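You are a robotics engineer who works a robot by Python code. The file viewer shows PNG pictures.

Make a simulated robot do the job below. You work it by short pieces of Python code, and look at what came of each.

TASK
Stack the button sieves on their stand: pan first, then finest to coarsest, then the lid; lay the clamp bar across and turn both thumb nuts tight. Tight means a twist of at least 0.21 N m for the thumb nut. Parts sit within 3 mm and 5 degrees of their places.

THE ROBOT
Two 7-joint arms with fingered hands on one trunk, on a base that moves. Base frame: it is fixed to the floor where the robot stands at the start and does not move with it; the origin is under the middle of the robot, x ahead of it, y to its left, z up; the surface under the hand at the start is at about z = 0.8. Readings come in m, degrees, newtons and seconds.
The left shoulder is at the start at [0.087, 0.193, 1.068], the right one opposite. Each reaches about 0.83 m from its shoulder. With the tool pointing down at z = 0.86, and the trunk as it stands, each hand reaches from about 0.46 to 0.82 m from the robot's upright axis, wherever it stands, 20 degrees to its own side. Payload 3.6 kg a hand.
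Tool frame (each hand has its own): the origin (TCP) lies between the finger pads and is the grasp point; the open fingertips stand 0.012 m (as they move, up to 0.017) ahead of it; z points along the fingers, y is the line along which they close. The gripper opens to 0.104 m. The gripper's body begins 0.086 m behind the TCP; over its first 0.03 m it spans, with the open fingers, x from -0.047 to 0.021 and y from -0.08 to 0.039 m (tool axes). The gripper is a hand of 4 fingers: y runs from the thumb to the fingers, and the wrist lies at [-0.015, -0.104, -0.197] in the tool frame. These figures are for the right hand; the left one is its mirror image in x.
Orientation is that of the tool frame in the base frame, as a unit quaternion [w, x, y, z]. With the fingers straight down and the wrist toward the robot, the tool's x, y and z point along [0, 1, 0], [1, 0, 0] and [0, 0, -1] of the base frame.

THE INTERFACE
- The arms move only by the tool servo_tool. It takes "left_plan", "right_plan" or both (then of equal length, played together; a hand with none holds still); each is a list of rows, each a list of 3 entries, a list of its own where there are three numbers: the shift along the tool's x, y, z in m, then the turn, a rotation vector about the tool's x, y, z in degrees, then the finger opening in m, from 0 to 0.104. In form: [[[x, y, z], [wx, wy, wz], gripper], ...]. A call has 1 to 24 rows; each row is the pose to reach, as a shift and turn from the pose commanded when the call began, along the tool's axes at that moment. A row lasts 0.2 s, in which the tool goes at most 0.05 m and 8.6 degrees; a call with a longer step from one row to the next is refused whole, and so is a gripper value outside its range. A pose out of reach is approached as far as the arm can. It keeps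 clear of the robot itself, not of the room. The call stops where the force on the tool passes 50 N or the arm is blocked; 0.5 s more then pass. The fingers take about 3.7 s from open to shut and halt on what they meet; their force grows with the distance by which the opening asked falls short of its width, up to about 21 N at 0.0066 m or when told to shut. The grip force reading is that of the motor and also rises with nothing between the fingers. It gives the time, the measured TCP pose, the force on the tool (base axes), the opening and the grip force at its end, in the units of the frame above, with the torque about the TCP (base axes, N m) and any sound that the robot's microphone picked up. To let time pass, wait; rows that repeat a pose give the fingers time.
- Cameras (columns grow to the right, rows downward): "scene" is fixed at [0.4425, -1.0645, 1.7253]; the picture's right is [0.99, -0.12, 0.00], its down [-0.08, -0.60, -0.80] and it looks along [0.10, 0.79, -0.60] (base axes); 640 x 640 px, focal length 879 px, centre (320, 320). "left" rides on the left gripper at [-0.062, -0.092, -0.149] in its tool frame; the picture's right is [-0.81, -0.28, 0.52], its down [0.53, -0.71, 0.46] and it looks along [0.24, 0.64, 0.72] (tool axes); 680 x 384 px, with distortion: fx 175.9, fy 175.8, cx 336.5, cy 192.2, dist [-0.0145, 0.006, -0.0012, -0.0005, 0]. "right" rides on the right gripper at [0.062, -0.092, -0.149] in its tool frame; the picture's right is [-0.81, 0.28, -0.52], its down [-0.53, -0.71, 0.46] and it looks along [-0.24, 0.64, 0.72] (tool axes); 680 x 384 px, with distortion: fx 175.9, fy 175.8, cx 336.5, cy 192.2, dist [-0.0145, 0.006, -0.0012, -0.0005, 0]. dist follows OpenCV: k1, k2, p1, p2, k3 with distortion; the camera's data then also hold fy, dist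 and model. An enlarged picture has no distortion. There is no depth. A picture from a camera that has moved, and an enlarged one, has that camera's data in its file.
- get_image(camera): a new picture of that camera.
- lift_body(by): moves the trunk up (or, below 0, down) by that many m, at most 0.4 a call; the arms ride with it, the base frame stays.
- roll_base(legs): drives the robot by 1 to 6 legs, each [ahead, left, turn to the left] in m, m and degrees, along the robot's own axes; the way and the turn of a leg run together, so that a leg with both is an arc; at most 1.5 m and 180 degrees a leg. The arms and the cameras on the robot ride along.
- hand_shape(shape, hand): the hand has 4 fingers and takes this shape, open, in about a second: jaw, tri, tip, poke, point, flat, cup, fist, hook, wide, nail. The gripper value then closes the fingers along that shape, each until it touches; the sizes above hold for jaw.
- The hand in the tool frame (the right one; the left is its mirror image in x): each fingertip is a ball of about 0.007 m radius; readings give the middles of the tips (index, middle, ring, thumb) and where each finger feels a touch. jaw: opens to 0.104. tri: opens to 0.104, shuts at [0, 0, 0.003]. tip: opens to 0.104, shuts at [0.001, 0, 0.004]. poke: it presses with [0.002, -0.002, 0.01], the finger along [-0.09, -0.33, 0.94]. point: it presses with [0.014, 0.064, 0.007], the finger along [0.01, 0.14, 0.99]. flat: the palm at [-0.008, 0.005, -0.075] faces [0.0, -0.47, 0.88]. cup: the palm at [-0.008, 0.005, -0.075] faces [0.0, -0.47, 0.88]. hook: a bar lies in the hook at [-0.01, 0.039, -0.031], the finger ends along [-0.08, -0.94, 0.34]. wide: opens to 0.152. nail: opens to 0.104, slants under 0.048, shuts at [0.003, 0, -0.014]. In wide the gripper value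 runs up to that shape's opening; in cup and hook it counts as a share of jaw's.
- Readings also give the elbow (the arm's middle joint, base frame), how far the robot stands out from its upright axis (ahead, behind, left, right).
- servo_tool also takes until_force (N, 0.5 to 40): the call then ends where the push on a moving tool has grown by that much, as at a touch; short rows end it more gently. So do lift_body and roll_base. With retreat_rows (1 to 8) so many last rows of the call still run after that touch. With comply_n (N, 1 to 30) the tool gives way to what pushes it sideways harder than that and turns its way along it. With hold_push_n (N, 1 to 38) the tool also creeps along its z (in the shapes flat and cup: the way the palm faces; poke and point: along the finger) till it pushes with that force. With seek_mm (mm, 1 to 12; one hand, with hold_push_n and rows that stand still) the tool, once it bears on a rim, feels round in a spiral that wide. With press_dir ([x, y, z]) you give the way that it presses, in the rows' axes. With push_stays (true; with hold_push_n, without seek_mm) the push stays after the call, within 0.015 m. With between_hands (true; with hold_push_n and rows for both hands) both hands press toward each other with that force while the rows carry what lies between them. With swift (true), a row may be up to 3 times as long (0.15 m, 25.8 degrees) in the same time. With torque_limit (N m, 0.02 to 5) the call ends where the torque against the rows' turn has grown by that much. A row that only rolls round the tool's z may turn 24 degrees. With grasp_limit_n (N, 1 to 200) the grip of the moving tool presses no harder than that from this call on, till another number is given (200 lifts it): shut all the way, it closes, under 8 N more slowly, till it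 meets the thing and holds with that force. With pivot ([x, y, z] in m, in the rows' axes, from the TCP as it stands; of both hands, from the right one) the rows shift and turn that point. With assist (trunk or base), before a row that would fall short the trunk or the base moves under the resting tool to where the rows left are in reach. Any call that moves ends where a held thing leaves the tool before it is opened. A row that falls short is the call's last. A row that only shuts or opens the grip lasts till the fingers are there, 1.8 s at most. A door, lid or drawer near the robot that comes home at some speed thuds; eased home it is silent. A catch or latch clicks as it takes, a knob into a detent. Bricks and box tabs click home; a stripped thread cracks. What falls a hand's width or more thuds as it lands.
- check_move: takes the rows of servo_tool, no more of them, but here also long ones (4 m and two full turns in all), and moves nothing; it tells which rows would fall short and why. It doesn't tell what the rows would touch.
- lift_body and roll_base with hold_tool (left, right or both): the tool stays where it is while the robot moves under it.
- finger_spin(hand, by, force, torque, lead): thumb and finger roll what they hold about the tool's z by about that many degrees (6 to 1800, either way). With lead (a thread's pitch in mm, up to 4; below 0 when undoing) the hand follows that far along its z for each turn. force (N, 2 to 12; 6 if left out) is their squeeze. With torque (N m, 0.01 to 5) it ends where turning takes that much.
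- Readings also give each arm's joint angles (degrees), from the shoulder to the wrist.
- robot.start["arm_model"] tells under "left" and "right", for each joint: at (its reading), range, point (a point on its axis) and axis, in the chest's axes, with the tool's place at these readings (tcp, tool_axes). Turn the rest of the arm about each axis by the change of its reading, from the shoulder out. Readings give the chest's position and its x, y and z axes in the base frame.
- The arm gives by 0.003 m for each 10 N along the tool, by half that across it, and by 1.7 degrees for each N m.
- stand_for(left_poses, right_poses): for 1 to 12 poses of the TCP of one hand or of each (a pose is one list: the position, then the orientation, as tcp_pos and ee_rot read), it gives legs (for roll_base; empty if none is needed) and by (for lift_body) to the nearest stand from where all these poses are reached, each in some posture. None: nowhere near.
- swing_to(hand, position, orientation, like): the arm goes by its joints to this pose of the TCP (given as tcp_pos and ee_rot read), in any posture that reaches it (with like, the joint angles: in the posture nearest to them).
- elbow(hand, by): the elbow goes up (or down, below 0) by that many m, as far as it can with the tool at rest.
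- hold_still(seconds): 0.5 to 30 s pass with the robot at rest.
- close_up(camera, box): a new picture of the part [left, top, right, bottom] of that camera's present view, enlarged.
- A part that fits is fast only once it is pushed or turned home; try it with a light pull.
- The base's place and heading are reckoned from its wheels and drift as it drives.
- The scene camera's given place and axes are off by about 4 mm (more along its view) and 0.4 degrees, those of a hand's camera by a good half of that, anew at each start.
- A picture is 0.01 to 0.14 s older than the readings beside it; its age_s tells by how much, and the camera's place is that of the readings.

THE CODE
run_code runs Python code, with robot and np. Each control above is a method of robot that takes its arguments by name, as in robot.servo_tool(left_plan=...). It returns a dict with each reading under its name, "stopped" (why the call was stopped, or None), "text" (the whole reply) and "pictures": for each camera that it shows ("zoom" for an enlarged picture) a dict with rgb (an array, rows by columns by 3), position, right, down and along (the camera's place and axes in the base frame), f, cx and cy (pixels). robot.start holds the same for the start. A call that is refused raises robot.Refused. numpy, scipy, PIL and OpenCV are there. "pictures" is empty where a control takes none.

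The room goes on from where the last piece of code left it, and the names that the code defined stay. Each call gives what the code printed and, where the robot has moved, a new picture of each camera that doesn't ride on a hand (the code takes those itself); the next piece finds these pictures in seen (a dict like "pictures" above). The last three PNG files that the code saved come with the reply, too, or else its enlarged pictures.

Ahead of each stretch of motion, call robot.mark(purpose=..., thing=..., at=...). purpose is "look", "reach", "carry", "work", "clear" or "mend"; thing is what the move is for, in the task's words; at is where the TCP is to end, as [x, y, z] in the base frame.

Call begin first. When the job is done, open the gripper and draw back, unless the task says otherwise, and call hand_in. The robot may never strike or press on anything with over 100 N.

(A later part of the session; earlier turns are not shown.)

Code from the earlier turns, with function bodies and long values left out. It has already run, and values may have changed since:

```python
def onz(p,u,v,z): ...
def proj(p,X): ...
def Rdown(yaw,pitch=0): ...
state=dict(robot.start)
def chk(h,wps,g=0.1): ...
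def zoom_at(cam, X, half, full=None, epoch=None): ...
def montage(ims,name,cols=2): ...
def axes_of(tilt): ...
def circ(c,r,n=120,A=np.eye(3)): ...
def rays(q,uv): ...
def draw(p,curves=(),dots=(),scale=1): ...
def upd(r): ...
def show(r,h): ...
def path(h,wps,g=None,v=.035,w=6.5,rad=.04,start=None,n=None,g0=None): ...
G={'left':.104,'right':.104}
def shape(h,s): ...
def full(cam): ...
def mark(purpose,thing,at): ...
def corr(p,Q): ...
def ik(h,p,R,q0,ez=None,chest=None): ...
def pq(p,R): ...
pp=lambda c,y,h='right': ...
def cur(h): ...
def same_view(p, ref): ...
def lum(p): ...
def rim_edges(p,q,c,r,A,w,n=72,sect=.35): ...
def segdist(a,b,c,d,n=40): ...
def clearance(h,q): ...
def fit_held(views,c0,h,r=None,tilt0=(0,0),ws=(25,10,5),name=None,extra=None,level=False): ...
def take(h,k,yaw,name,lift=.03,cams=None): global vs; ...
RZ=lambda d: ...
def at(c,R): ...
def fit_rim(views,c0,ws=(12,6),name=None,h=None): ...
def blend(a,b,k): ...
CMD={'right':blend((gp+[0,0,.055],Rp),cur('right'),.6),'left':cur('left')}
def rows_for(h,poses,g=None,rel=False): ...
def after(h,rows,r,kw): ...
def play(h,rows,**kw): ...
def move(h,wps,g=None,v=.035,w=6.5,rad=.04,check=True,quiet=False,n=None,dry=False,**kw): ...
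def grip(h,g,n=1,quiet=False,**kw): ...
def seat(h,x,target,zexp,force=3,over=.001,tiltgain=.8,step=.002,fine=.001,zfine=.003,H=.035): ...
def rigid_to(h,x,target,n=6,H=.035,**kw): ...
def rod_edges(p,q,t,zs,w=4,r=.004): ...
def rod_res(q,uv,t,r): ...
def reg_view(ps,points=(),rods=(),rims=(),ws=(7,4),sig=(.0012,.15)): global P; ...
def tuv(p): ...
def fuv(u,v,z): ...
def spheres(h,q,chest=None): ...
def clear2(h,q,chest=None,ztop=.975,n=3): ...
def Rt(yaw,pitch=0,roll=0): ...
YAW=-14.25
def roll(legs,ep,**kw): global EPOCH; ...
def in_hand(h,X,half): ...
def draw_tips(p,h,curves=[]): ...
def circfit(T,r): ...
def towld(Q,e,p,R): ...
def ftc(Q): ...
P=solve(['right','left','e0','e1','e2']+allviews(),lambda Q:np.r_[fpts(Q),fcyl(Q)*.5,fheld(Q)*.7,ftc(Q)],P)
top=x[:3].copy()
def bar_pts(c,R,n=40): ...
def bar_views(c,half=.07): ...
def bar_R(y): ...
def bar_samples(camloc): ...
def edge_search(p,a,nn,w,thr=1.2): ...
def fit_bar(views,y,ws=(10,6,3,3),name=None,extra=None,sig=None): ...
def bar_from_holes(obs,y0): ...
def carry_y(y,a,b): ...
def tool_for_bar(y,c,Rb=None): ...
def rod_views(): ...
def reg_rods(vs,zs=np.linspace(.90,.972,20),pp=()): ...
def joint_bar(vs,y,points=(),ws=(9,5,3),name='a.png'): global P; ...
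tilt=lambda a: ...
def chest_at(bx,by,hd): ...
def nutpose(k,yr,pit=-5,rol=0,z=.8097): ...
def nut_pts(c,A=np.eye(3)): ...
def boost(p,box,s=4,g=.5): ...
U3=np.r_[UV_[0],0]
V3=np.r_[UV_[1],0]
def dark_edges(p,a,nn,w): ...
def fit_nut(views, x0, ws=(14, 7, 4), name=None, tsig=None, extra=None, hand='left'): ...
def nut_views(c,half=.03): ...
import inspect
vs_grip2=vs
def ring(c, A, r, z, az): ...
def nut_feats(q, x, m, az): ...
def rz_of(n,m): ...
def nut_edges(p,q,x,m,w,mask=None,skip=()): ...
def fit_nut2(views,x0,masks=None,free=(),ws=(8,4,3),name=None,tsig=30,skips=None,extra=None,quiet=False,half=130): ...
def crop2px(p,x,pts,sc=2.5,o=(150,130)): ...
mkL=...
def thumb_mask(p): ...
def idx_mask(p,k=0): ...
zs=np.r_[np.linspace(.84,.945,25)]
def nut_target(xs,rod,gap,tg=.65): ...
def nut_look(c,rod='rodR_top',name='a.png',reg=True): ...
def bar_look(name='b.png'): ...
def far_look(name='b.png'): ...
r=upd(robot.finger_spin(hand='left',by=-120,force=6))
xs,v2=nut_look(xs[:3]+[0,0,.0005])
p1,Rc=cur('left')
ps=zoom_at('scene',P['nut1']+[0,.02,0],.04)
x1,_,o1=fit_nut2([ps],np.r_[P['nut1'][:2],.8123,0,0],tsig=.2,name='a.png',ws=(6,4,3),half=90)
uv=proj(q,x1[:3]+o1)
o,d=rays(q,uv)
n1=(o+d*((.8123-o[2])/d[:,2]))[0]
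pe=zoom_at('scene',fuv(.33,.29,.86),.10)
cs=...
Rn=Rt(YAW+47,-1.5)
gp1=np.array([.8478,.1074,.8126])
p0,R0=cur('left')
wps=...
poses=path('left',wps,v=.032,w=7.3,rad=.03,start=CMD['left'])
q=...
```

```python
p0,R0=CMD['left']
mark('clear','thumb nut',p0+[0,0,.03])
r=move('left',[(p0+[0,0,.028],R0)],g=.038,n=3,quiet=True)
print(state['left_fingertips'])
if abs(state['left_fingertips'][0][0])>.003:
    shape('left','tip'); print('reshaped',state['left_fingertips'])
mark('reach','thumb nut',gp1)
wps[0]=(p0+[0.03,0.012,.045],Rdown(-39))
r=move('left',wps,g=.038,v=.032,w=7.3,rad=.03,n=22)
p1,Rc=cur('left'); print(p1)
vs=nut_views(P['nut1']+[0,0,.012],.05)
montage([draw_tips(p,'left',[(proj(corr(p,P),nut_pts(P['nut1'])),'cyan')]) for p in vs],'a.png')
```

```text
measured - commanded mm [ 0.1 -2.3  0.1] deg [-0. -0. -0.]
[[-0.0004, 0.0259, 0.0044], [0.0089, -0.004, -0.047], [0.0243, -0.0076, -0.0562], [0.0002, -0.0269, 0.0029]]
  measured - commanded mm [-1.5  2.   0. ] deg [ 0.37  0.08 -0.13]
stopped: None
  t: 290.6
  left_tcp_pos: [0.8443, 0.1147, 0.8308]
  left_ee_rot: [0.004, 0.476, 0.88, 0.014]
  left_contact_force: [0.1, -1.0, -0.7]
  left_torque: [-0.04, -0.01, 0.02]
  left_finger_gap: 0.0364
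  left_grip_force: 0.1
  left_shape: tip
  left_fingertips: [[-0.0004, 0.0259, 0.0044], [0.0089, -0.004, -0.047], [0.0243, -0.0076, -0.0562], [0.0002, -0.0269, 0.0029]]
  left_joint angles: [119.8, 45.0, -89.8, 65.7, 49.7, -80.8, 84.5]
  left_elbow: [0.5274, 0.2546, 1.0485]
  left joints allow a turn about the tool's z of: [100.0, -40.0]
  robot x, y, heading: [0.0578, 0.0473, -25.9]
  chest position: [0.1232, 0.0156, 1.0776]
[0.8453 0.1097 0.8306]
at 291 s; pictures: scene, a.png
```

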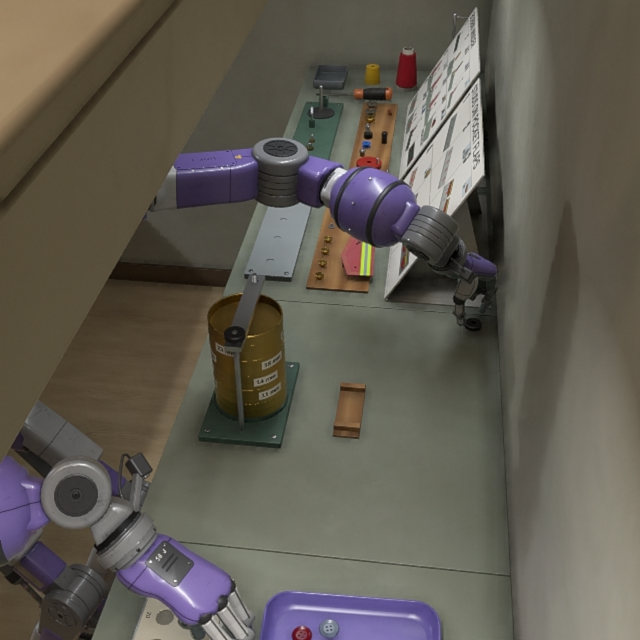

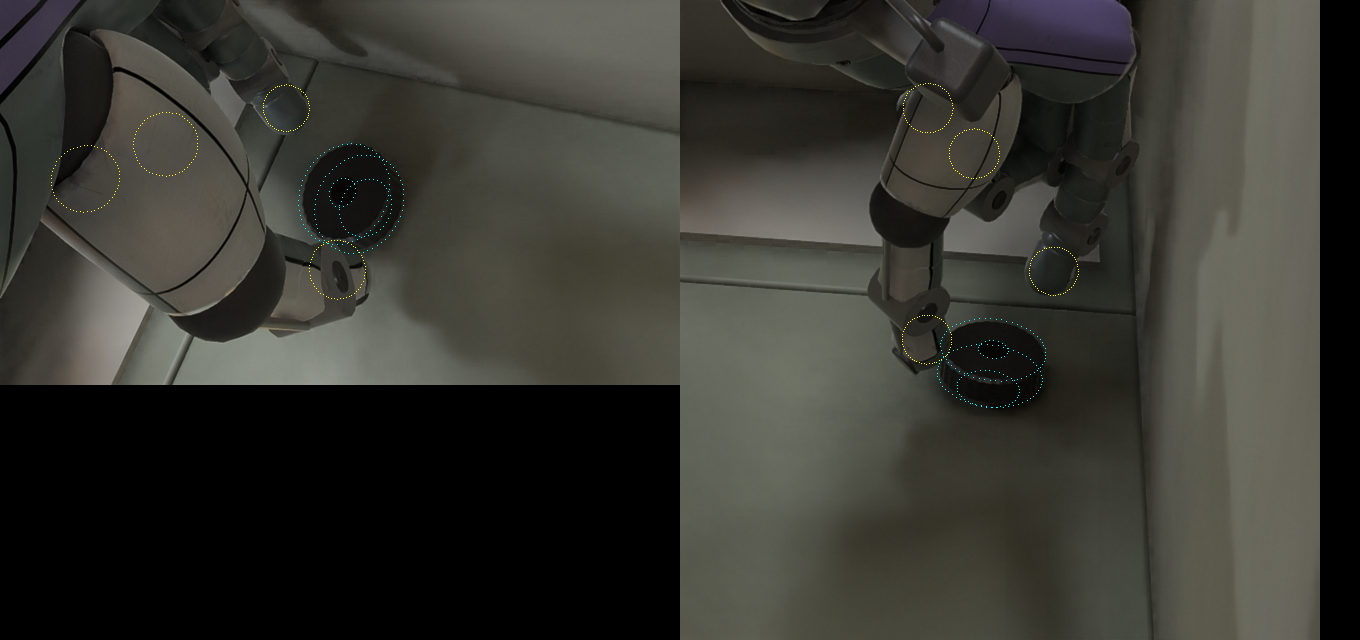

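```python
CMD['left']=blend(CMD['left'],cur('left'),.5)
gp1=np.array([.8475,.1074,.8130])
r=move('left',[(gp1+[0,0,.008],Rn),(gp1,Rn)],g=.038,n=5)
p1,Rc=cur('left'); print(p1,[tuv(p1+Rc@t) for t in np.array(state['left_fingertips'])[[0,3]]], 'nut top in tool',Rc.T@(P['nut1']+[.0008,-.0004,0]-p1))
vs=nut_views(P['nut1']-[0,0,.005],.035)
montage([draw_tips(p,'left',[(proj(corr(p,P),nut_pts(P['nut1'])),'cyan')]) for p in vs],'a.png')
```

```text
measured - commanded mm [0.3 0.7 0.9] deg [-0.25  0.16  0.12]
stopped: None
  t: 292.0
  left_tcp_pos: [0.8468, 0.1131, 0.8141]
  left_ee_rot: [0.006, 0.474, 0.881, 0.009]
  left_contact_force: [0.2, -1.2, 0.1]
  left_torque: [0.01, -0.05, 0.0]
  left_finger_gap: 0.0364
  left_grip_force: 0.1
  left_shape: tip
  left_fingertips: [[-0.0004, 0.0259, 0.0044], [0.0089, -0.004, -0.047], [0.0243, -0.0076, -0.0562], [0.0002, -0.0269, 0.0029]]
  left_joint angles: [117.8, 44.1, -89.5, 63.8, 49.1, -78.8, 85.4]
  left_elbow: [0.5258, 0.2489, 1.0394]
  left joints allow a turn about the tool's z of: [100.0, -30.0]
  robot x, y, heading: [0.0578, 0.0472, -25.9]
  chest position: [0.1232, 0.0156, 1.0776]
[0.8478 0.1081 0.8139] [array([0.3637, 0.2589, 0.8101]), array([0.3274, 0.2206, 0.8104])] nut top in tool [-0.0007 -0.0009  0.0016]
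at 292 s; pictures: scene, a.png
```

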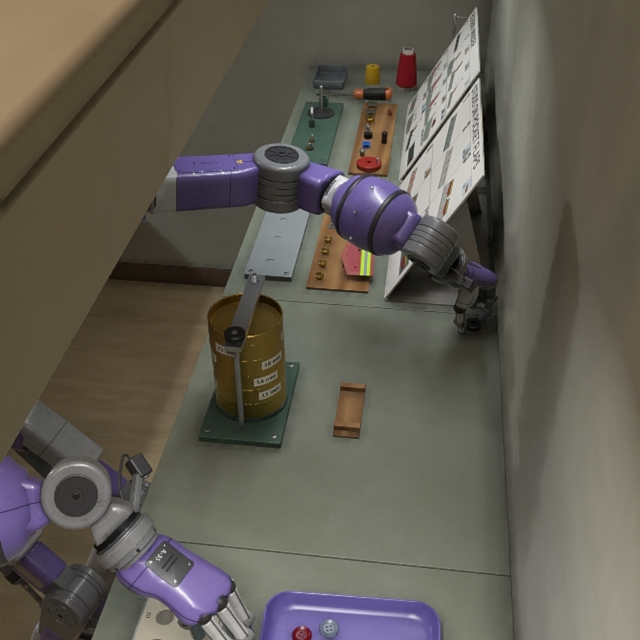

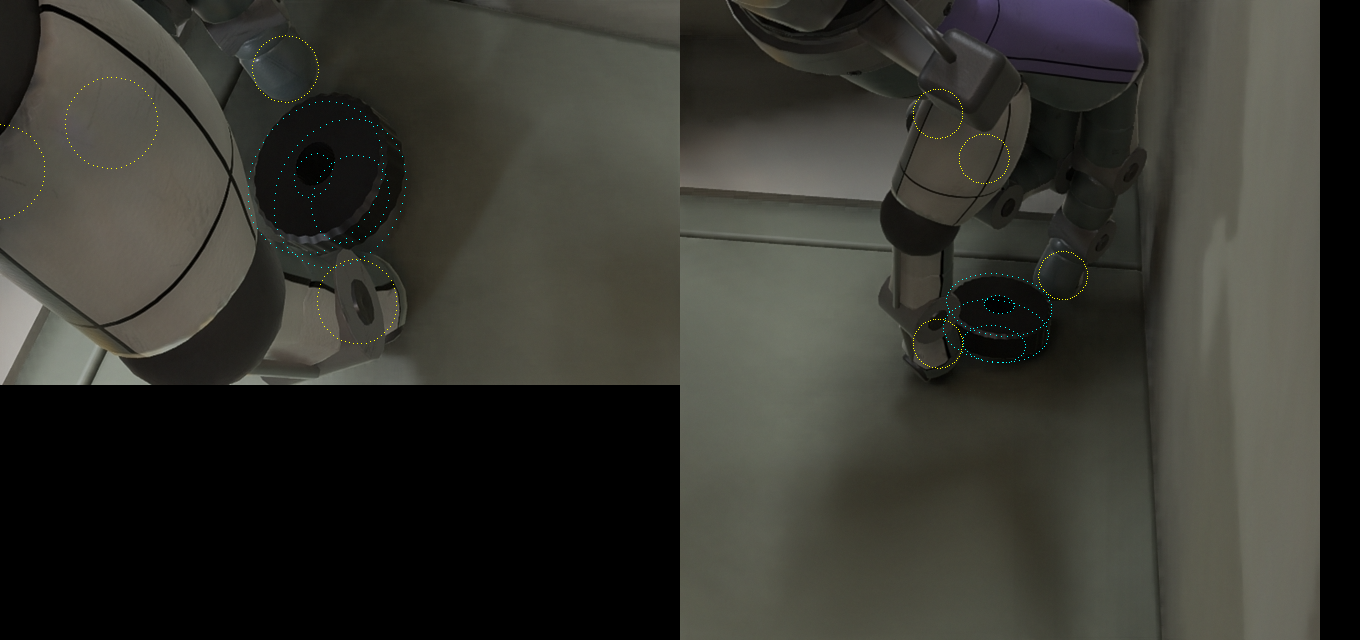

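```python
def in_cam(p,X):
    q=corr(p,P); return np.array([q['right'],q['down'],q['along']])@(X-q['position'])
xa,_,_=fit_nut2(vs_grip2[:1],np.r_[.8343,.0359,.8123,.016,.016],[mkL],quiet=True,tsig=1); REFC=in_cam(vs_grip2[0],xa[:3]) 
v2=nut_views(P['nut1']-[0,0,.005],.025)
xb,_,ob=fit_nut2(v2,np.r_[P['nut1'],0,0],[[thumb_mask(v2[0])],[idx_mask(v2[1],3)]],tsig=.3,name='a.png')
xc,_,_=fit_nut2(v2[:1],xb,[[thumb_mask(v2[0])]],tsig=.3)
q=corr(v2[0],P); Mq=np.array([q['right'],q['down'],q['along']])
REF0=in_cam(vs_grip2[0],np.array([.8343,.0359,.8123]))
print(REFC,REF0,in_cam(v2[0],xb[:3]),in_cam(v2[0],xc[:3]))
print('offset from the first grip, tool axes',Rc.T@Mq.T@(in_cam(v2[0],xb[:3])-REF0),Rc.T@Mq.T@(in_cam(v2[0],xc[:3])-REF0))
```

```text
top [0.8486 0.1065 0.8138] uv [0.3469 0.2389 0.8138] tilt [ 0.4 -0.1] {} scene off [-2.23 -0.22 -0.62] med res 0.32 [[('hole', 30), ('topfar', 18), ('chfar', 19), ('bot', 26), ('topnear', 19), ('chnear', 16)], [('hole', 30), ('topfar', 26), ('chfar', 6), ('bot', 22), ('topnear', 19), ('chnear', 24)]]
top [0.8484 0.1062 0.8143] uv [0.3468 0.2385 0.8143] tilt [ 0.4 -0.1] {} scene off [0. 0. 0.] med res 0.01 [[('hole', 30), ('topfar', 18), ('chfar', 21), ('bot', 26), ('topnear', 17), ('chnear', 17)]]
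[0.0013 0.0366 0.1803] [0.0013 0.0367 0.1804] [0.0027 0.036  0.182 ] [0.0027 0.0359 0.1814]
offset from the first grip, tool axes [-0.0011  0.0011  0.0015] [-0.0013  0.0008  0.001 ]
at 292 s; pictures: a.png
```

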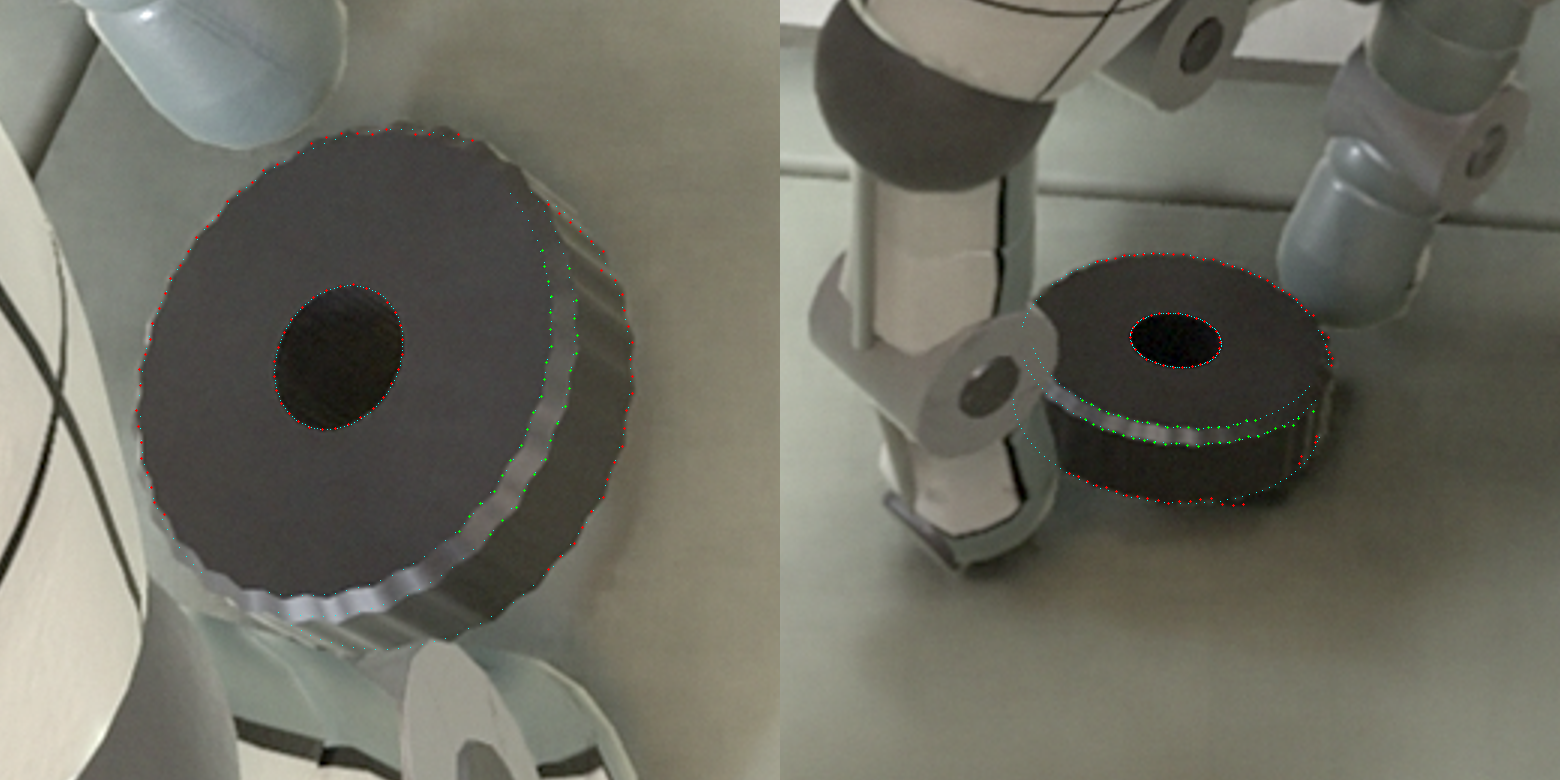

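```python
d=[-.0013,.0003,.0007]
r=play('left',[[d,[0,0,0],g] for g in [.035,0,0,0,0]],grasp_limit_n=10); show(r,'left')
p1,Rc=cur('left')
v2=nut_views(P['nut1']-[0,0,.005],.025)
xb,_,ob=fit_nut2(v2,np.r_[P['nut1'],0,0],[[thumb_mask(v2[0])],[idx_mask(v2[1],3)]],name='a.png')
q=corr(v2[0],P); Mq=np.array([q['right'],q['down'],q['along']])
print('offset from the first grip, tool axes',Rc.T@Mq.T@(in_cam(v2[0],xb[:3])-REF0),'axis',Rc.T@axes_of(xb[3:])[:,2])
```

```text
measured - commanded mm [ 0.1  0.7 -0. ] deg [-0.16  0.1   0.08]
stopped: None
  t: 294.0
  left_tcp_pos: [0.8477, 0.1125, 0.8128]
  left_ee_rot: [0.006, 0.474, 0.881, 0.009]
  left_contact_force: [-1.0, 0.4, 0.3]
  left_mean force: [0.18, 0.33, 0.19]
  left_torque: [0.0, -0.05, 0.0]
  left_finger_gap: 0.0245
  left_grip_force: 10.2
  left_shape: tip
  left_fingertips: [[-0.0002, 0.0177, 0.0038], [0.0087, -0.0045, -0.0571], [0.0248, -0.0055, -0.0636], [0.0001, -0.0204, 0.0032]]
  left_touch: [[0.0002, 0.0144, 0.0044], -, -, [-0.0011, -0.0152, 0.0033]]
  left_joint angles: [117.7, 43.7, -89.5, 63.2, 49.1, -78.7, 85.2]
  left_elbow: [0.5278, 0.2486, 1.0347]
  left joints allow a turn about the tool's z of: [100.0, -40.0]
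  robot x, y, heading: [0.0578, 0.0473, -25.9]
  chest position: [0.1232, 0.0156, 1.0776]
top [0.8471 0.1059 0.8135] uv [0.3456 0.2379 0.8135] tilt [0.3 0.2] {} scene off [-0.88  0.25  0.08] med res 0.25 [[('hole', 30), ('topfar', 17), ('chfar', 12), ('bot', 24), ('topnear', 14), ('chnear', 16)], [('hole', 24), ('topfar', 20), ('chfar', 6), ('bot', 19), ('topnear', 13), ('chnear', 19)]]
offset from the first grip, tool axes [-0.0002  0.0004 -0.001 ] axis [-0.0081  0.0226 -0.9997]
at 294 s; pictures: scene, a.png
```

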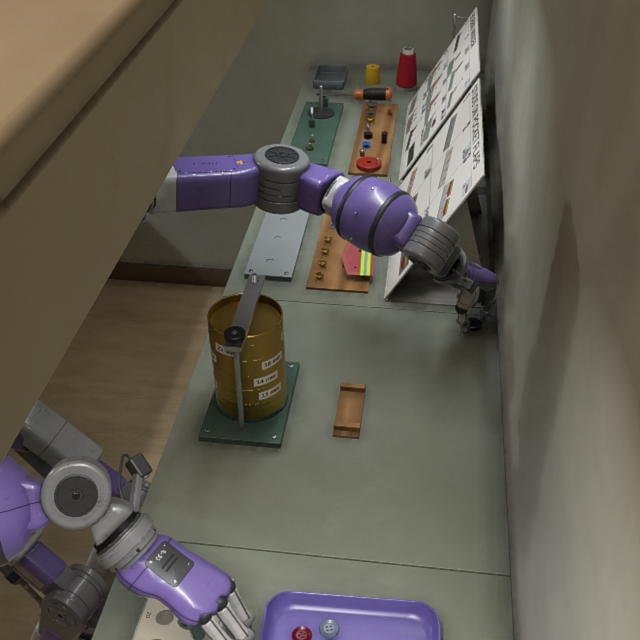

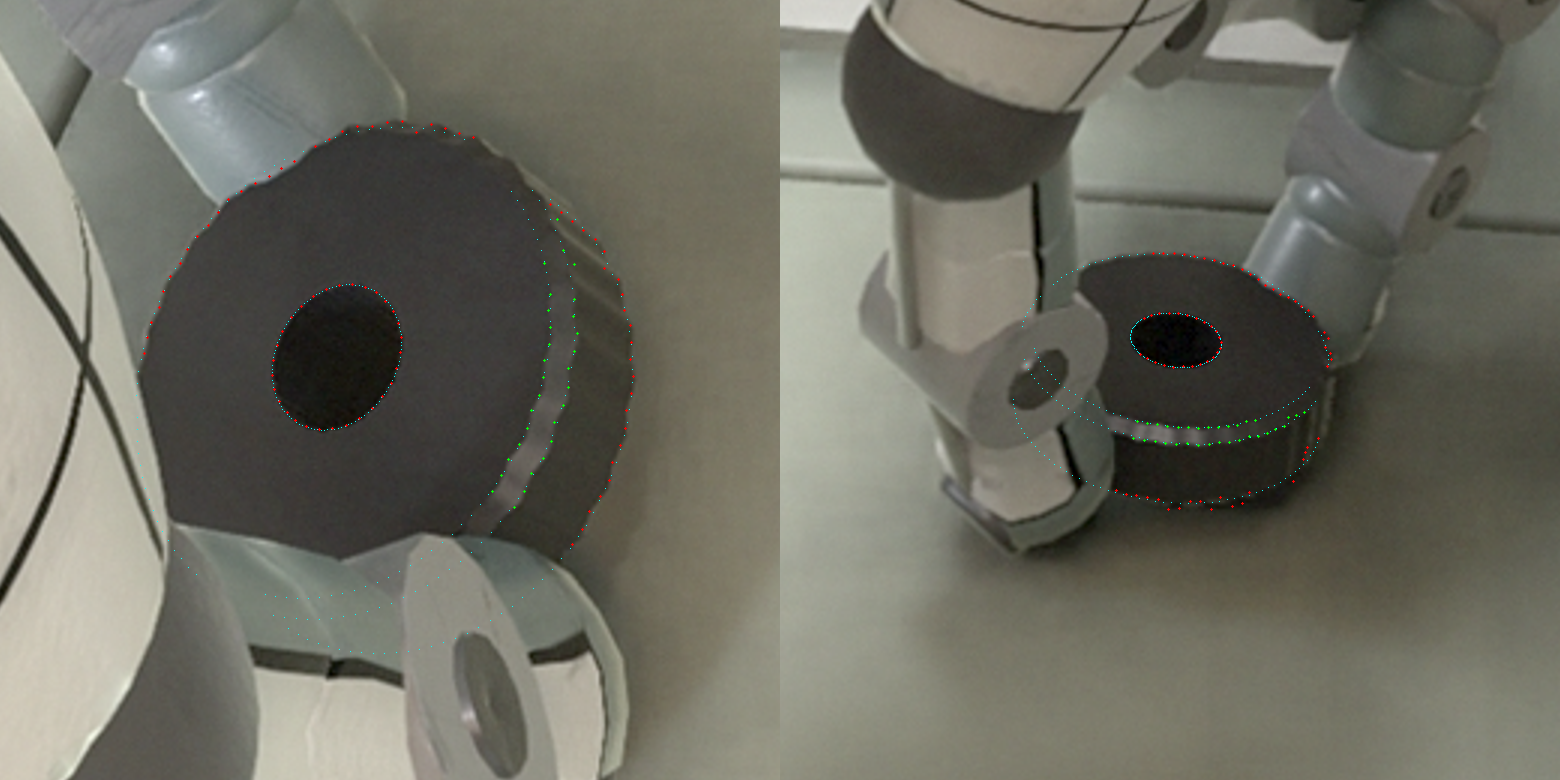

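```python
q0=np.array([136.4,36.7,-73.1,135.9,76.5,-93.5,79.8])
for yw in(-45,-50,-55,-60):
    print(yw,ik('left',np.r_[P['rodL_top'][:2],.994],Rt(yw,-1.2),q0))
p0,R0=CMD['left']
Rr=Rt(-54,-1.2); ctn=np.array([-.0007,-.0005,-.0009]); hovL=P['rodL_top']+[0,0,.013+.008]-Rr@ctn
wps=[(p0+[0,0,.028]-U3*.006-V3*.004,R0),(p0-U3*.07-V3*.035+[0,0,.10],Rt(YAW+38,-2)),(hovL+[.11,.0,.022],Rdown(-28)),(hovL+[0,0,.016],Rr),(hovL,Rr)]
poses=path('left',wps,v=.035,w=7.3,start=CMD['left'],n=22); print(len(poses))
q=np.array(state['left_joint angles'])
for p,R in poses:
    q,e,el=ik('left',p,R,q); S=spheres('left',q)
    print(p.round(3),q,e,el,clear2('left',q,ztop=.982,n=1),max((round(tuv(c)[0]+r,3),n) for c,r,n in S),max((round(tuv(c)[1]+r,3),n) for c,r,n in S if tuv(c)[0]>.15 or n=='kn'))
move('left',wps,v=.035,w=7.3,n=22,dry=True)
print(chk('left',wps+[(hovL-[0,0,.024],Rr)],0))
```

```text
-45 (array([ 170.,   72., -104.,  144.,   93.,  -74.,   56.]), 7.8, array([0.432, 0.399, 1.151]))
-50 (array([ 170.,   73., -105.,  144.,   94.,  -71.,   49.]), 4.8, array([0.428, 0.405, 1.144]))
-55 (array([156.,  76., -91., 144.,  94., -72.,  44.]), 1.3, array([0.432, 0.408, 1.122]))
-60 (array([133.,  76., -66., 143.,  95., -76.,  37.]), 0.0, array([0.442, 0.404, 1.093]))
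22
[0.847 0.106 0.821] [119.  43. -89.  64.  49. -79.  85.] 0.0 [0.528 0.247 1.041] [(0.161, 'fore0.12', 'rodL')] (np.float64(0.383), 'kn') (np.float64(0.291), 'fore0.12')
[0.841 0.105 0.837] [120.  44. -89.  66.  50. -82.  85.] 0.0 [0.527 0.252 1.048] [(0.162, 'fore0.12', 'rodL')] (np.float64(0.375), 'kn') (np.float64(0.293), 'fore0.12')
[0.826 0.101 0.857] [122.  47. -89.  73.  50. -85.  85.] 0.0 [0.524 0.267 1.057] [(0.16, 'fore0.12', 'rodL')] (np.float64(0.361), 'kn') (np.float64(0.28), 'kn')
[0.808 0.098 0.875] [124.  50. -88.  80.  51. -87.  85.] 0.0 [0.519 0.281 1.064] [(0.16, 'fore0.12', 'rodL')] (np.float64(0.347), 'kn') (np.float64(0.271), 'kn')
[0.79  0.094 0.894] [125.  52. -88.  86.  52. -90.  85.] 0.0 [0.515 0.293 1.071] [(0.155, 'fore0.12', 'rodL')] (np.float64(0.328), 'kn') (np.float64(0.263), 'kn')
[0.772 0.089 0.91 ] [127.  54. -87.  92.  53. -92.  85.] 0.0 [0.511 0.303 1.077] [(0.154, 'fore0.12', 'rodL')] (np.float64(0.312), 'kn') (np.float64(0.251), 'kn')
[0.752 0.084 0.925] [129.  56. -86.  97.  55. -93.  82.] 0.0 [0.505 0.315 1.083] [(0.156, 'fore0.09', 'rodL')] (np.float64(0.297), 'kn') (np.float64(0.242), 'kn')
[0.733 0.078 0.939] [130.  59. -85. 103.  57. -93.  79.] 0.0 [0.5   0.325 1.087] [(0.156, 'fore0.09', 'rodL')] (np.float64(0.277), 'kn') (np.float64(0.235), 'kn')
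[0.713 0.071 0.952] [131.  60. -84. 107.  59. -93.  76.] 0.0 [0.495 0.334 1.091] [(0.146, 'cam', 'stack')] (np.float64(0.262), 'kn') (np.float64(0.22), 'kn')
[0.693 0.065 0.965] [133.  62. -82. 111.  62. -93.  73.] 0.0 [0.491 0.341 1.094] [(0.149, 'cam', 'stack')] (np.float64(0.244), 'kn') (np.float64(0.212), 'kn')
[0.673 0.059 0.978] [134.  63. -81. 114.  65. -93.  70.] 0.0 [0.487 0.347 1.098] [(0.146, 'cam', 'stack')] (np.float64(0.228), 'kn') (np.float64(0.201), 'kn')
[0.653 0.052 0.991] [135.  64. -79. 117.  68. -93.  67.] 0.0 [0.483 0.351 1.103] [(0.139, 'thumb', 'rodL')] (np.float64(0.211), 'kn') (np.float64(0.19), 'kn')
[0.633 0.046 1.004] [136.  64. -77. 120.  72. -93.  64.] 0.0 [0.481 0.354 1.106] [(0.123, 'thumb', 'rodL')] (np.float64(0.19), 'kn') (np.float64(0.17), 'kn')
[0.613 0.04  1.017] [138.  64. -75. 122.  75. -93.  61.] 0.0 [0.479 0.356 1.11 ] [(0.12, 'thumb', 'rodL')] (np.float64(0.176), 'kn') (np.float64(0.157), 'kn')
[0.593 0.034 1.028] [139.  65. -73. 124.  79. -92.  58.] 0.0 [0.477 0.358 1.114] [(0.117, 'thumb', 'rodL')] (np.float64(0.16), 'kn') (np.float64(0.148), 'kn')
[0.572 0.031 1.034] [140.  65. -72. 126.  83. -92.  56.] 0.0 [0.474 0.362 1.115] [(0.109, 'thumb', 'rodL')] (np.float64(0.143), 'kn') (np.float64(0.136), 'kn')
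[0.549 0.03  1.036] [140.  67. -70. 129.  86. -90.  53.] 0.0 [0.469 0.368 1.116] [(0.105, 'thumb', 'rodL')] (np.float64(0.125), 'kn') (np.float64(0.13), 'kn')
[0.527 0.03  1.035] [140.  69. -69. 133.  90. -88.  51.] 0.0 [0.464 0.376 1.114] [(0.094, 'thumb', 'rodL')] (np.float64(0.101), 'kn') (np.float64(0.122), 'kn')
[0.504 0.03  1.034] [140.  70. -68. 136.  93. -86.  48.] 0.0 [0.458 0.383 1.113] [(0.089, 'thumb', 'rodL')] (np.float64(0.082), 'kn') (np.float64(0.111), 'kn')
[0.481 0.03  1.032] [141.  71. -66. 139.  97. -84.  46.] 0.0 [0.453 0.388 1.112] [(0.095, 'thumb', 'rodL')] (np.float64(0.058), 'kn') (np.float64(0.101), 'kn')
[0.472 0.03  1.025] [140.  72. -66. 141.  97. -82.  45.] 0.0 [0.45  0.392 1.109] [(0.088, 'thumb', 'rodL')] (np.float64(0.05), 'kn') (np.float64(0.097), 'kn')
[0.472 0.03  1.016] [139.  73. -67. 142.  96. -81.  45.] 0.0 [0.449 0.395 1.106] [(0.079, 'thumb', 'rodL')] (np.float64(0.051), 'kn') (np.float64(0.099), 'kn')
22 every row is in reach
left hand would fall short: row 6 (row 6: joint 4 at its end (1 is at the shoulder); short by 0.011 m and 0.0 degrees; the last pose is in reach with the trunk moved by -0.05 m; with assist the robot looks for a place from which the rows are in reach)
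left fingertips at the last pose, as now bent (base frame): [[0.482, 0.015, 0.987], [0.475, 0.038, 1.048], [0.487, 0.049, 1.056], [0.459, 0.045, 0.988]]
at 294 s; pictures: scene
```

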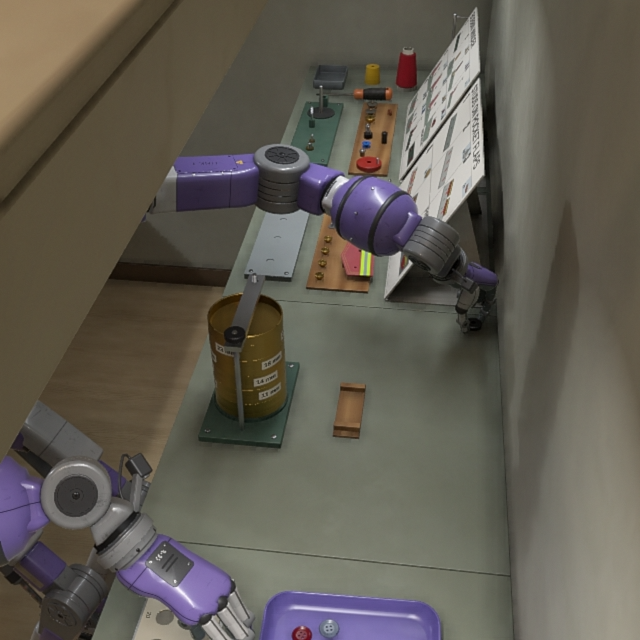

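```python
for yw in(35,25,15,5,-5,-15,-65,-75,-85,-130,-140,-150):
    Rr=Rt(yw,-1.2); hovL=P['rodL_top']+[0,0,.013+.008]-Rr@ctn
    w_=[(p0+[0,0,.028]-U3*.006-V3*.004,R0),(p0-U3*.07-V3*.035+[0,0,.10],Rt(YAW+42,-2)),(hovL+[.11,.0,.022],Rdown(28+(yw-28)*.7)),(hovL+[0,0,.016],Rr),(hovL-[0,0,.026],Rr),(hovL-[0,0,.026],Rt(yw-20,-1.2)),(hovL-[0,0,.026],Rt(yw-40,-1.2))]
    print(yw,ik('left',np.r_[P['rodL_top'][:2],.994],Rr,q0),chk('left',w_,0).split('\n')[0][:200])
```

```text
35 (array([ 161.,   39.,  -98.,  136.,  103., -115.,  151.]), 0.0, array([0.489, 0.244, 1.22 ])) left hand would fall short: row 7 (row 7: joint 4 at its end (1 is at the shoulder); short by 0.001 m and 16.0 degrees; the last pose is in reach with the trunk moved by -0.05 m; with assist the robot
25 (array([ 158.,   42.,  -94.,  139.,   99., -115.,  142.]), 0.0, array([0.493, 0.258, 1.206])) left hand would fall short: row 6, 7 (row 6: joint 4 at its end (1 is at the shoulder); short by 0.002 m and 6.0 degrees; the last pose is in reach with the trunk moved by -0.1 m; with assist the robo
15 (array([ 154.,   45.,  -88.,  143.,   94., -115.,  132.]), 0.0, array([0.497, 0.272, 1.186])) left hand would fall short: row 6, 7 (row 6: joint 4 at its end (1 is at the shoulder); short by 0.003 m and 15.0 degrees; the last pose is in reach with the trunk moved by -0.1 m; with assist the rob
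5 (array([ 170.,   48., -103.,  144.,   93., -100.,  120.]), 3.4, array([0.464, 0.302, 1.225])) left hand would fall short: row 5, 6, 7 (row 5: joint 4, 6 at its end (1 is at the shoulder); short by 0.012 m and 0.0 degrees; the last pose is in reach with the trunk moved by -0.1 m; with assist th
-5 (array([ 170.,   52., -103.,  144.,   91.,  -96.,  108.]), 9.3, array([0.461, 0.321, 1.214])) left hand would fall short: row 5, 6, 7 (row 5: joint 4 at its end (1 is at the shoulder); short by 0.031 m and 0.0 degrees; the last pose is in reach with the trunk moved by -0.05 m; with assist the 
-15 (array([ 170.,   57., -103.,  144.,   90.,  -90.,   95.]), 12.8, array([0.456, 0.342, 1.2  ])) left hand would fall short: row 5, 6, 7 (row 5: joint 4 at its end (1 is at the shoulder); short by 0.04 m and 0.0 degrees; the last pose is in reach with the trunk moved by -0.05 m; with assist the r
-65 (array([132.,  77., -66., 142.,  97., -74.,  30.]), 0.0, array([0.439, 0.407, 1.09 ])) every row is in reach
-75 (array([129.,  77., -65., 138., 103., -72.,  16.]), 0.0, array([0.438, 0.408, 1.087])) every row is in reach
-85 (array([126.,  76., -63., 135., 109., -72.,   3.]), 0.0, array([0.441, 0.406, 1.082])) every row is in reach
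-130 (array([  98.,   53.,  -30.,  118.,  120., -101.,  -34.]), 0.0, array([0.498, 0.316, 1.   ])) left hand would fall short: row 6, 7 (row 6: joint 4 at its end (1 is at the shoulder); short by 0.001 m and 269.0 degrees; another posture of the arm reaches the last pose; with assist the robot look
-140 (array([  96.,   46.,  -26.,  114.,  121., -110.,  -39.]), 0.0, array([0.507, 0.281, 0.981])) left hand would fall short: row 6, 7 (row 6: joint 4 at its end (1 is at the shoulder); short by 0.002 m and 258.0 degrees; another posture of the arm reaches the last pose; with assist the robot look
-150 (array([  97.,   42.,  -27.,  111.,  123., -115.,  -45.]), 0.0, array([0.513, 0.263, 0.981])) left hand would fall short: row 4, 5, 6, 7 (row 4: joint 1, 6 at its end (1 is at the shoulder); short by 0.057 m and 158.0 degrees; another posture of the arm reaches the last pose; with assist the r
at 294 s; pictures: scene
```

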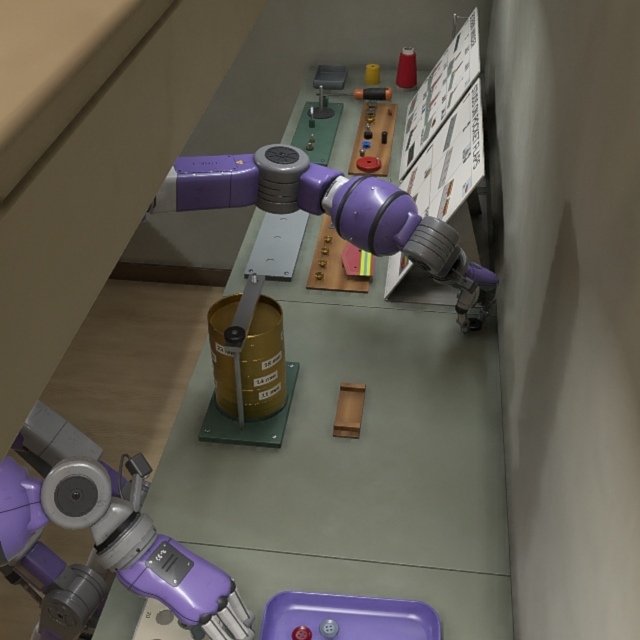

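```python
p0,R0=CMD['left']
Rr=Rt(-68,-1.2); hovL=P['rodL_top']+[0,0,.013+.008]-Rr@ctn
wps=[(p0+[0,0,.028]-U3*.006-V3*.004,R0),(p0-U3*.07-V3*.035+[0,0,.10],Rt(YAW+36,-2)),(hovL+[.11,.0,.022],Rdown(-38)),(hovL+[0,0,.016],Rr),(hovL,Rr)]
mark('carry','thumb nut',hovL-[0,0,.017])
r=move('left',wps,v=.035,w=7.3,n=23)
p1,Rc=cur('left'); c=p1+Rc@ctn; print(p1,c)
fL=full('left'); pz=zoom_at('left',np.r_[P['rodL_top'][:2],.95],.05,fL); qz=corr(pz,P)
uv=rod_edges(pz,qz,P['rodL_top'],zs,8,.00385)
draw(pz,[(proj(qz,np.r_[circ(P['rodL_top'],.003,20),circ(P['holeL'],.0046,30),circ(top,P['Ro'][0],200)]),'magenta')],[(uv,'red')]+[(proj(qz,P[k]),'lime') for k in ['screw_nearL','screw_farL','screw_nearR']],2).save('b.png')
xs,v2=nut_look(c,'rodL_top',reg=False)
```

```text
measured - commanded mm [-0.7 -2.8 -0.3] deg [0.1  0.25 0.03]
stopped: None
  t: 299.0
  left_tcp_pos: [0.4712, 0.028, 1.0158]
  left_ee_rot: [0.009, 0.981, 0.196, 0.0]
  left_contact_force: [-0.2, -0.5, 0.7]
  left_torque: [0.02, -0.01, -0.01]
  left_finger_gap: 0.0245
  left_grip_force: 10.4
  left_shape: tip
  left_fingertips: [[-0.0002, 0.0177, 0.0038], [0.0086, -0.0033, -0.0578], [0.0248, -0.0036, -0.0662], [0.0001, -0.0204, 0.0032]]
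  left_touch: [[0.0003, 0.0138, 0.004], -, -, [-0.0004, -0.0148, 0.0026]]
  left_joint angles: [136.7, 75.3, -67.3, 138.4, 102.2, -75.5, 26.8]
  left_elbow: [0.4409, 0.4009, 1.099]
  left joints allow a turn about the tool's z of: [200.0, -20.0]
  robot x, y, heading: [0.0578, 0.0473, -25.9]
  chest position: [0.1233, 0.0149, 1.0778]
[0.4714 0.0267 1.0156] [0.4705 0.0269 1.0165]
top [0.4712 0.0278 1.0164] uv [0.0005 0.0696 1.0164] tilt [-0.   0.2] {} scene off [ 0.11 -0.06 -0.09] med res 0.11 [[('hole', 29), ('topfar', 15), ('chfar', 12), ('bot', 24), ('chnear', 7)], [('hole', 14), ('topfar', 16), ('chfar', 5), ('bot', 22), ('topnear', 12), ('chnear', 17)]]
nut top - rod top mm [ 0.1 -2.  20.5] tilt [-0.   0.2]
at 299 s; pictures: scene, b.png, a.png
```

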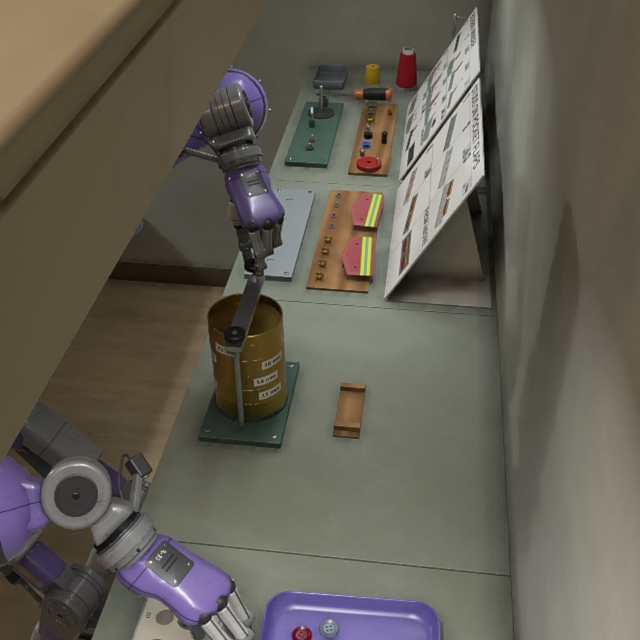

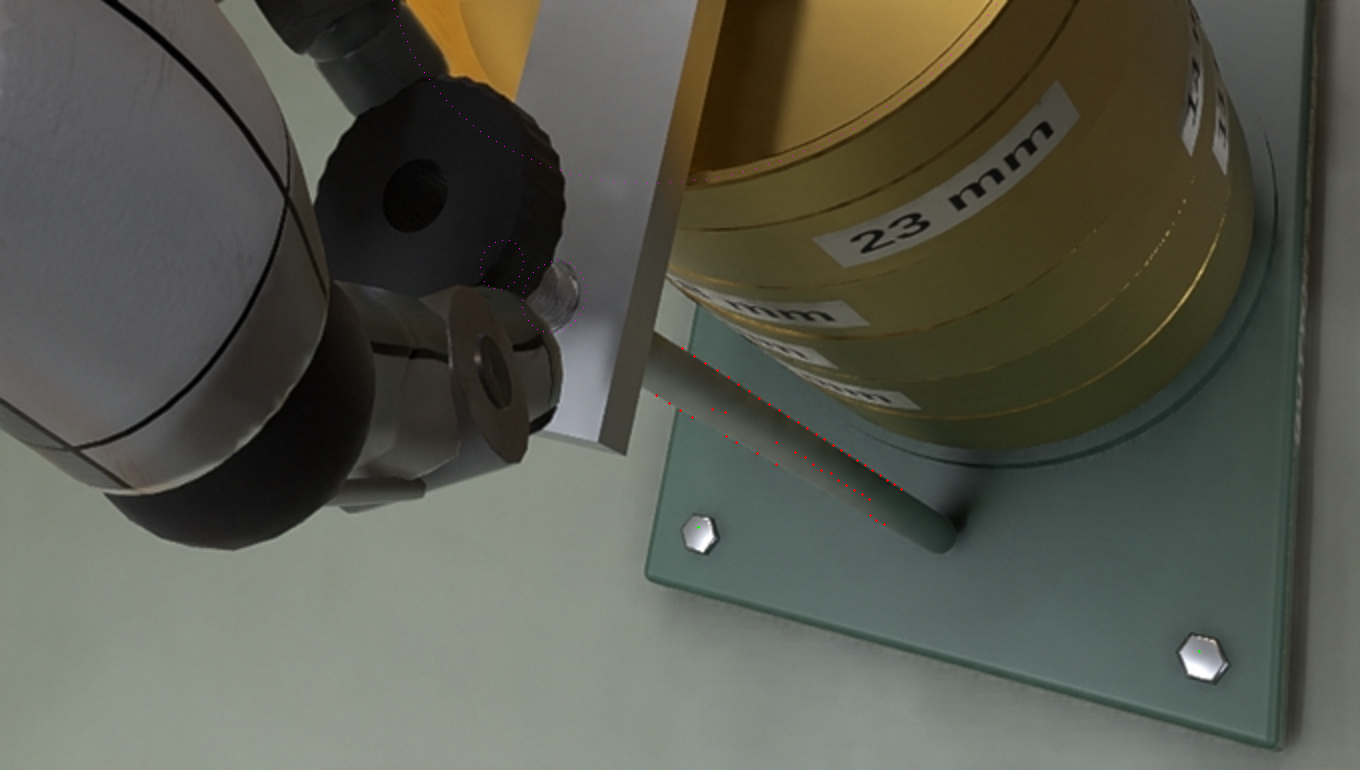

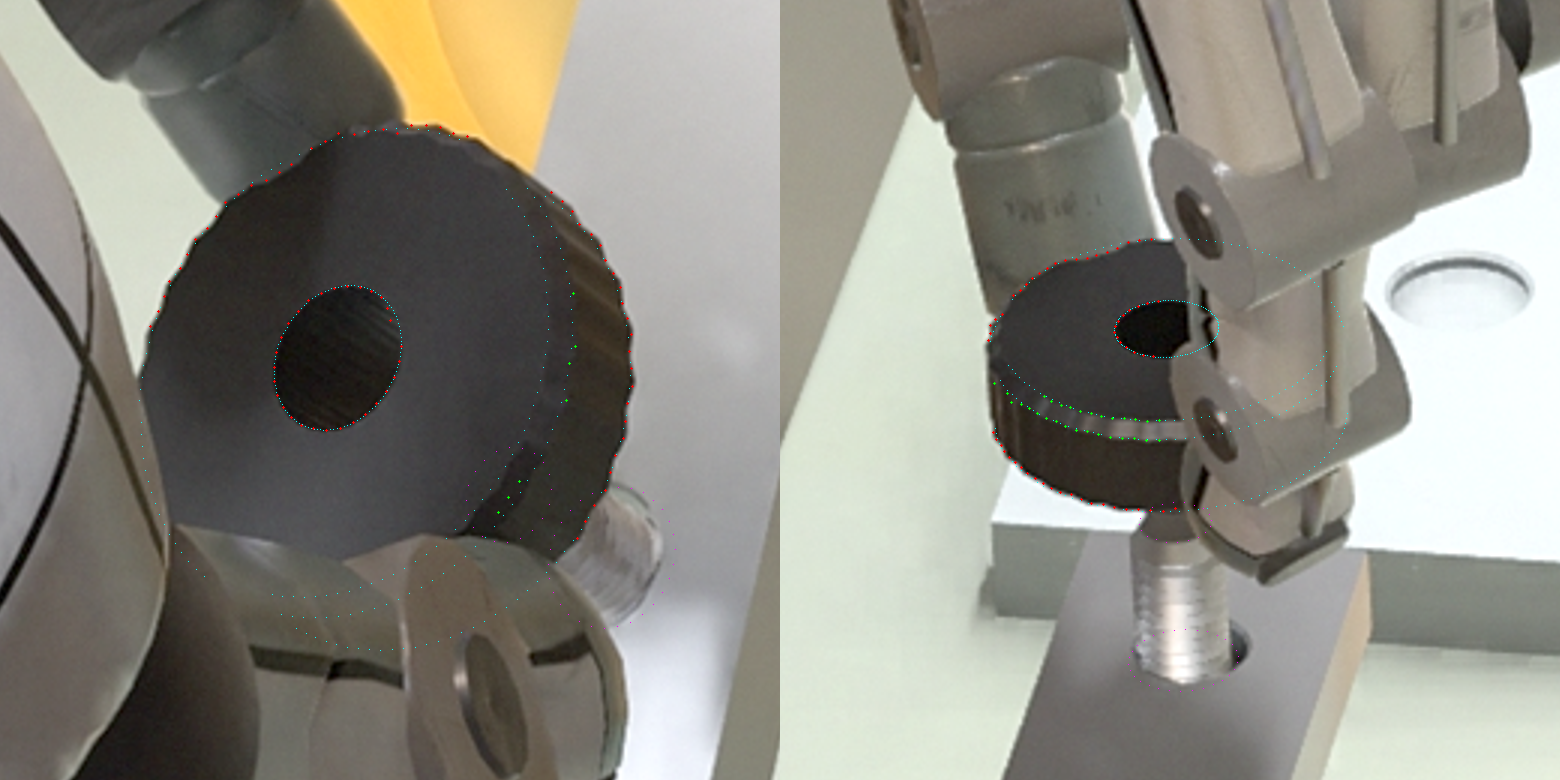

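```python
print(rod_res(qz,uv,P['rodL_top'],.00385).round(4))
reg_view(pz,points=[(pz,'screw_farL',(349.5,266.7)),(pz,'screw_nearL',(600.8,328.5))],rods=[(pz,'rodL_top',zs)],rims=[(pz,top)],ws=(5,3))
xs,v2=nut_look(xs[:3],'rodL_top',reg=False,name=None)
pm,Rm=cur('left'); ctn=Rm.T@(xs[:3]-pm)
d=P['rodL_top']-xs[:3]; d[2]=-.004; print(d)
CMD['left']=cur('left')
r=move('left',[(pm+d*[1,.9,1],Rm)],n=3,quiet=True)
p1,Rc=cur('left'); c=p1+Rc@ctn
fL=full('left'); pz=zoom_at('left',np.r_[P['rodL_top'][:2],.95],.05,fL); qz=corr(pz,P)
def find_screw(p,k):
    u,v=proj(corr(p,P),P[k])[0]; a=p['rgb'].astype(float); H,W=a.shape[:2]
    Y,X=np.mgrid[:H,:W]; m=(np.hypot(X+.5-u,Y+.5-v)<20)&(a[...,0]>a[...,1]-4)&(a[...,0]>75)
    return (X[m].mean()+.5,Y[m].mean()+.5)
pts=[(pz,k,find_screw(pz,k)) for k in('screw_farL','screw_nearL')]; print([(x[2],proj(qz,P[x[1]])[0]) for x in pts])
reg_view(pz,points=pts,rods=[(pz,'rodL_top',zs)],rims=[(pz,top)],ws=(5,3))
xs,v2=nut_look(c,'rodL_top',reg=False)
```

```text
[-0.001  -0.001  -0.001  -0.001  -0.001  -0.001  -0.001  -0.001  -0.001  -0.0009 -0.0009 -0.0009 -0.0009 -0.0009 -0.0009 -0.0009 -0.0009 -0.0009 -0.0008
 -0.0008 -0.0008 -0.0008 -0.0008 -0.0008 -0.0008  0.0007  0.0008  0.0006 -0.0018 -0.002  -0.002  -0.002  -0.0019 -0.0025 -0.002  -0.0023 -0.0025 -0.0024
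  0.0009 -0.0023  0.0009  0.0008  0.0008 -0.0023 -0.0016  0.0008  0.0009  0.0007  0.0007]
v_l_0.3780_0.0927_1.1638 [ 0.0004 -0.0002  0.0007  0.0018 -0.0001  0.0012] +- [0.5 0.3 0.8 1.4 1.8 1.6]
rms 0.5335073831425329 71
top [0.4708 0.0272 1.0164] uv [0.0002 0.069  1.0164] tilt [-0.   0.3] {} scene off [0.54 0.07 0.12] med res 0.21 [[('hole', 29), ('topfar', 17), ('chfar', 12), ('bot', 25), ('chnear', 9)], [('hole', 14), ('topfar', 16), ('chfar', 5), ('bot', 22), ('topnear', 12), ('chnear', 15)]]
nut top - rod top mm [ 0.1 -2.5 20.8] tilt [-0.   0.3]
[-0.0001  0.0025 -0.004 ]
  measured - commanded mm [ 0.3  0.8 -1.2] deg [ 0.02 -0.11  0.14]
[((np.float64(353.9823529411765), np.float64(272.2352941176471)), array([352.8724, 269.7155])), ((np.float64(605.4416058394161), np.float64(333.15328467153284)), array([603.4082, 330.7841]))]
v_l_0.3778_0.0961_1.1592 [ 0.0005 -0.0011  0.0006  0.0003 -0.0009  0.0031] +- [0.5 0.3 0.8 1.4 1.9 1.8]
rms 0.575063625046993 72
top [0.4703 0.0297 1.0123] uv [-0.0009  0.0713  1.0123] tilt [-0.1  0.5] {} scene off [0.51 0.07 0.12] med res 0.12 [[('hole', 30), ('topfar', 17), ('chfar', 12), ('bot', 25), ('topnear', 1), ('chnear', 5)], [('hole', 15), ('topfar', 16), ('chfar', 5), ('bot', 22), ('topnear', 13), ('chnear', 18)]]
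nut top - rod top mm [-0.4  0.  16.7] tilt [-0.1  0.5]
at 300 s; pictures: scene, a.png
```

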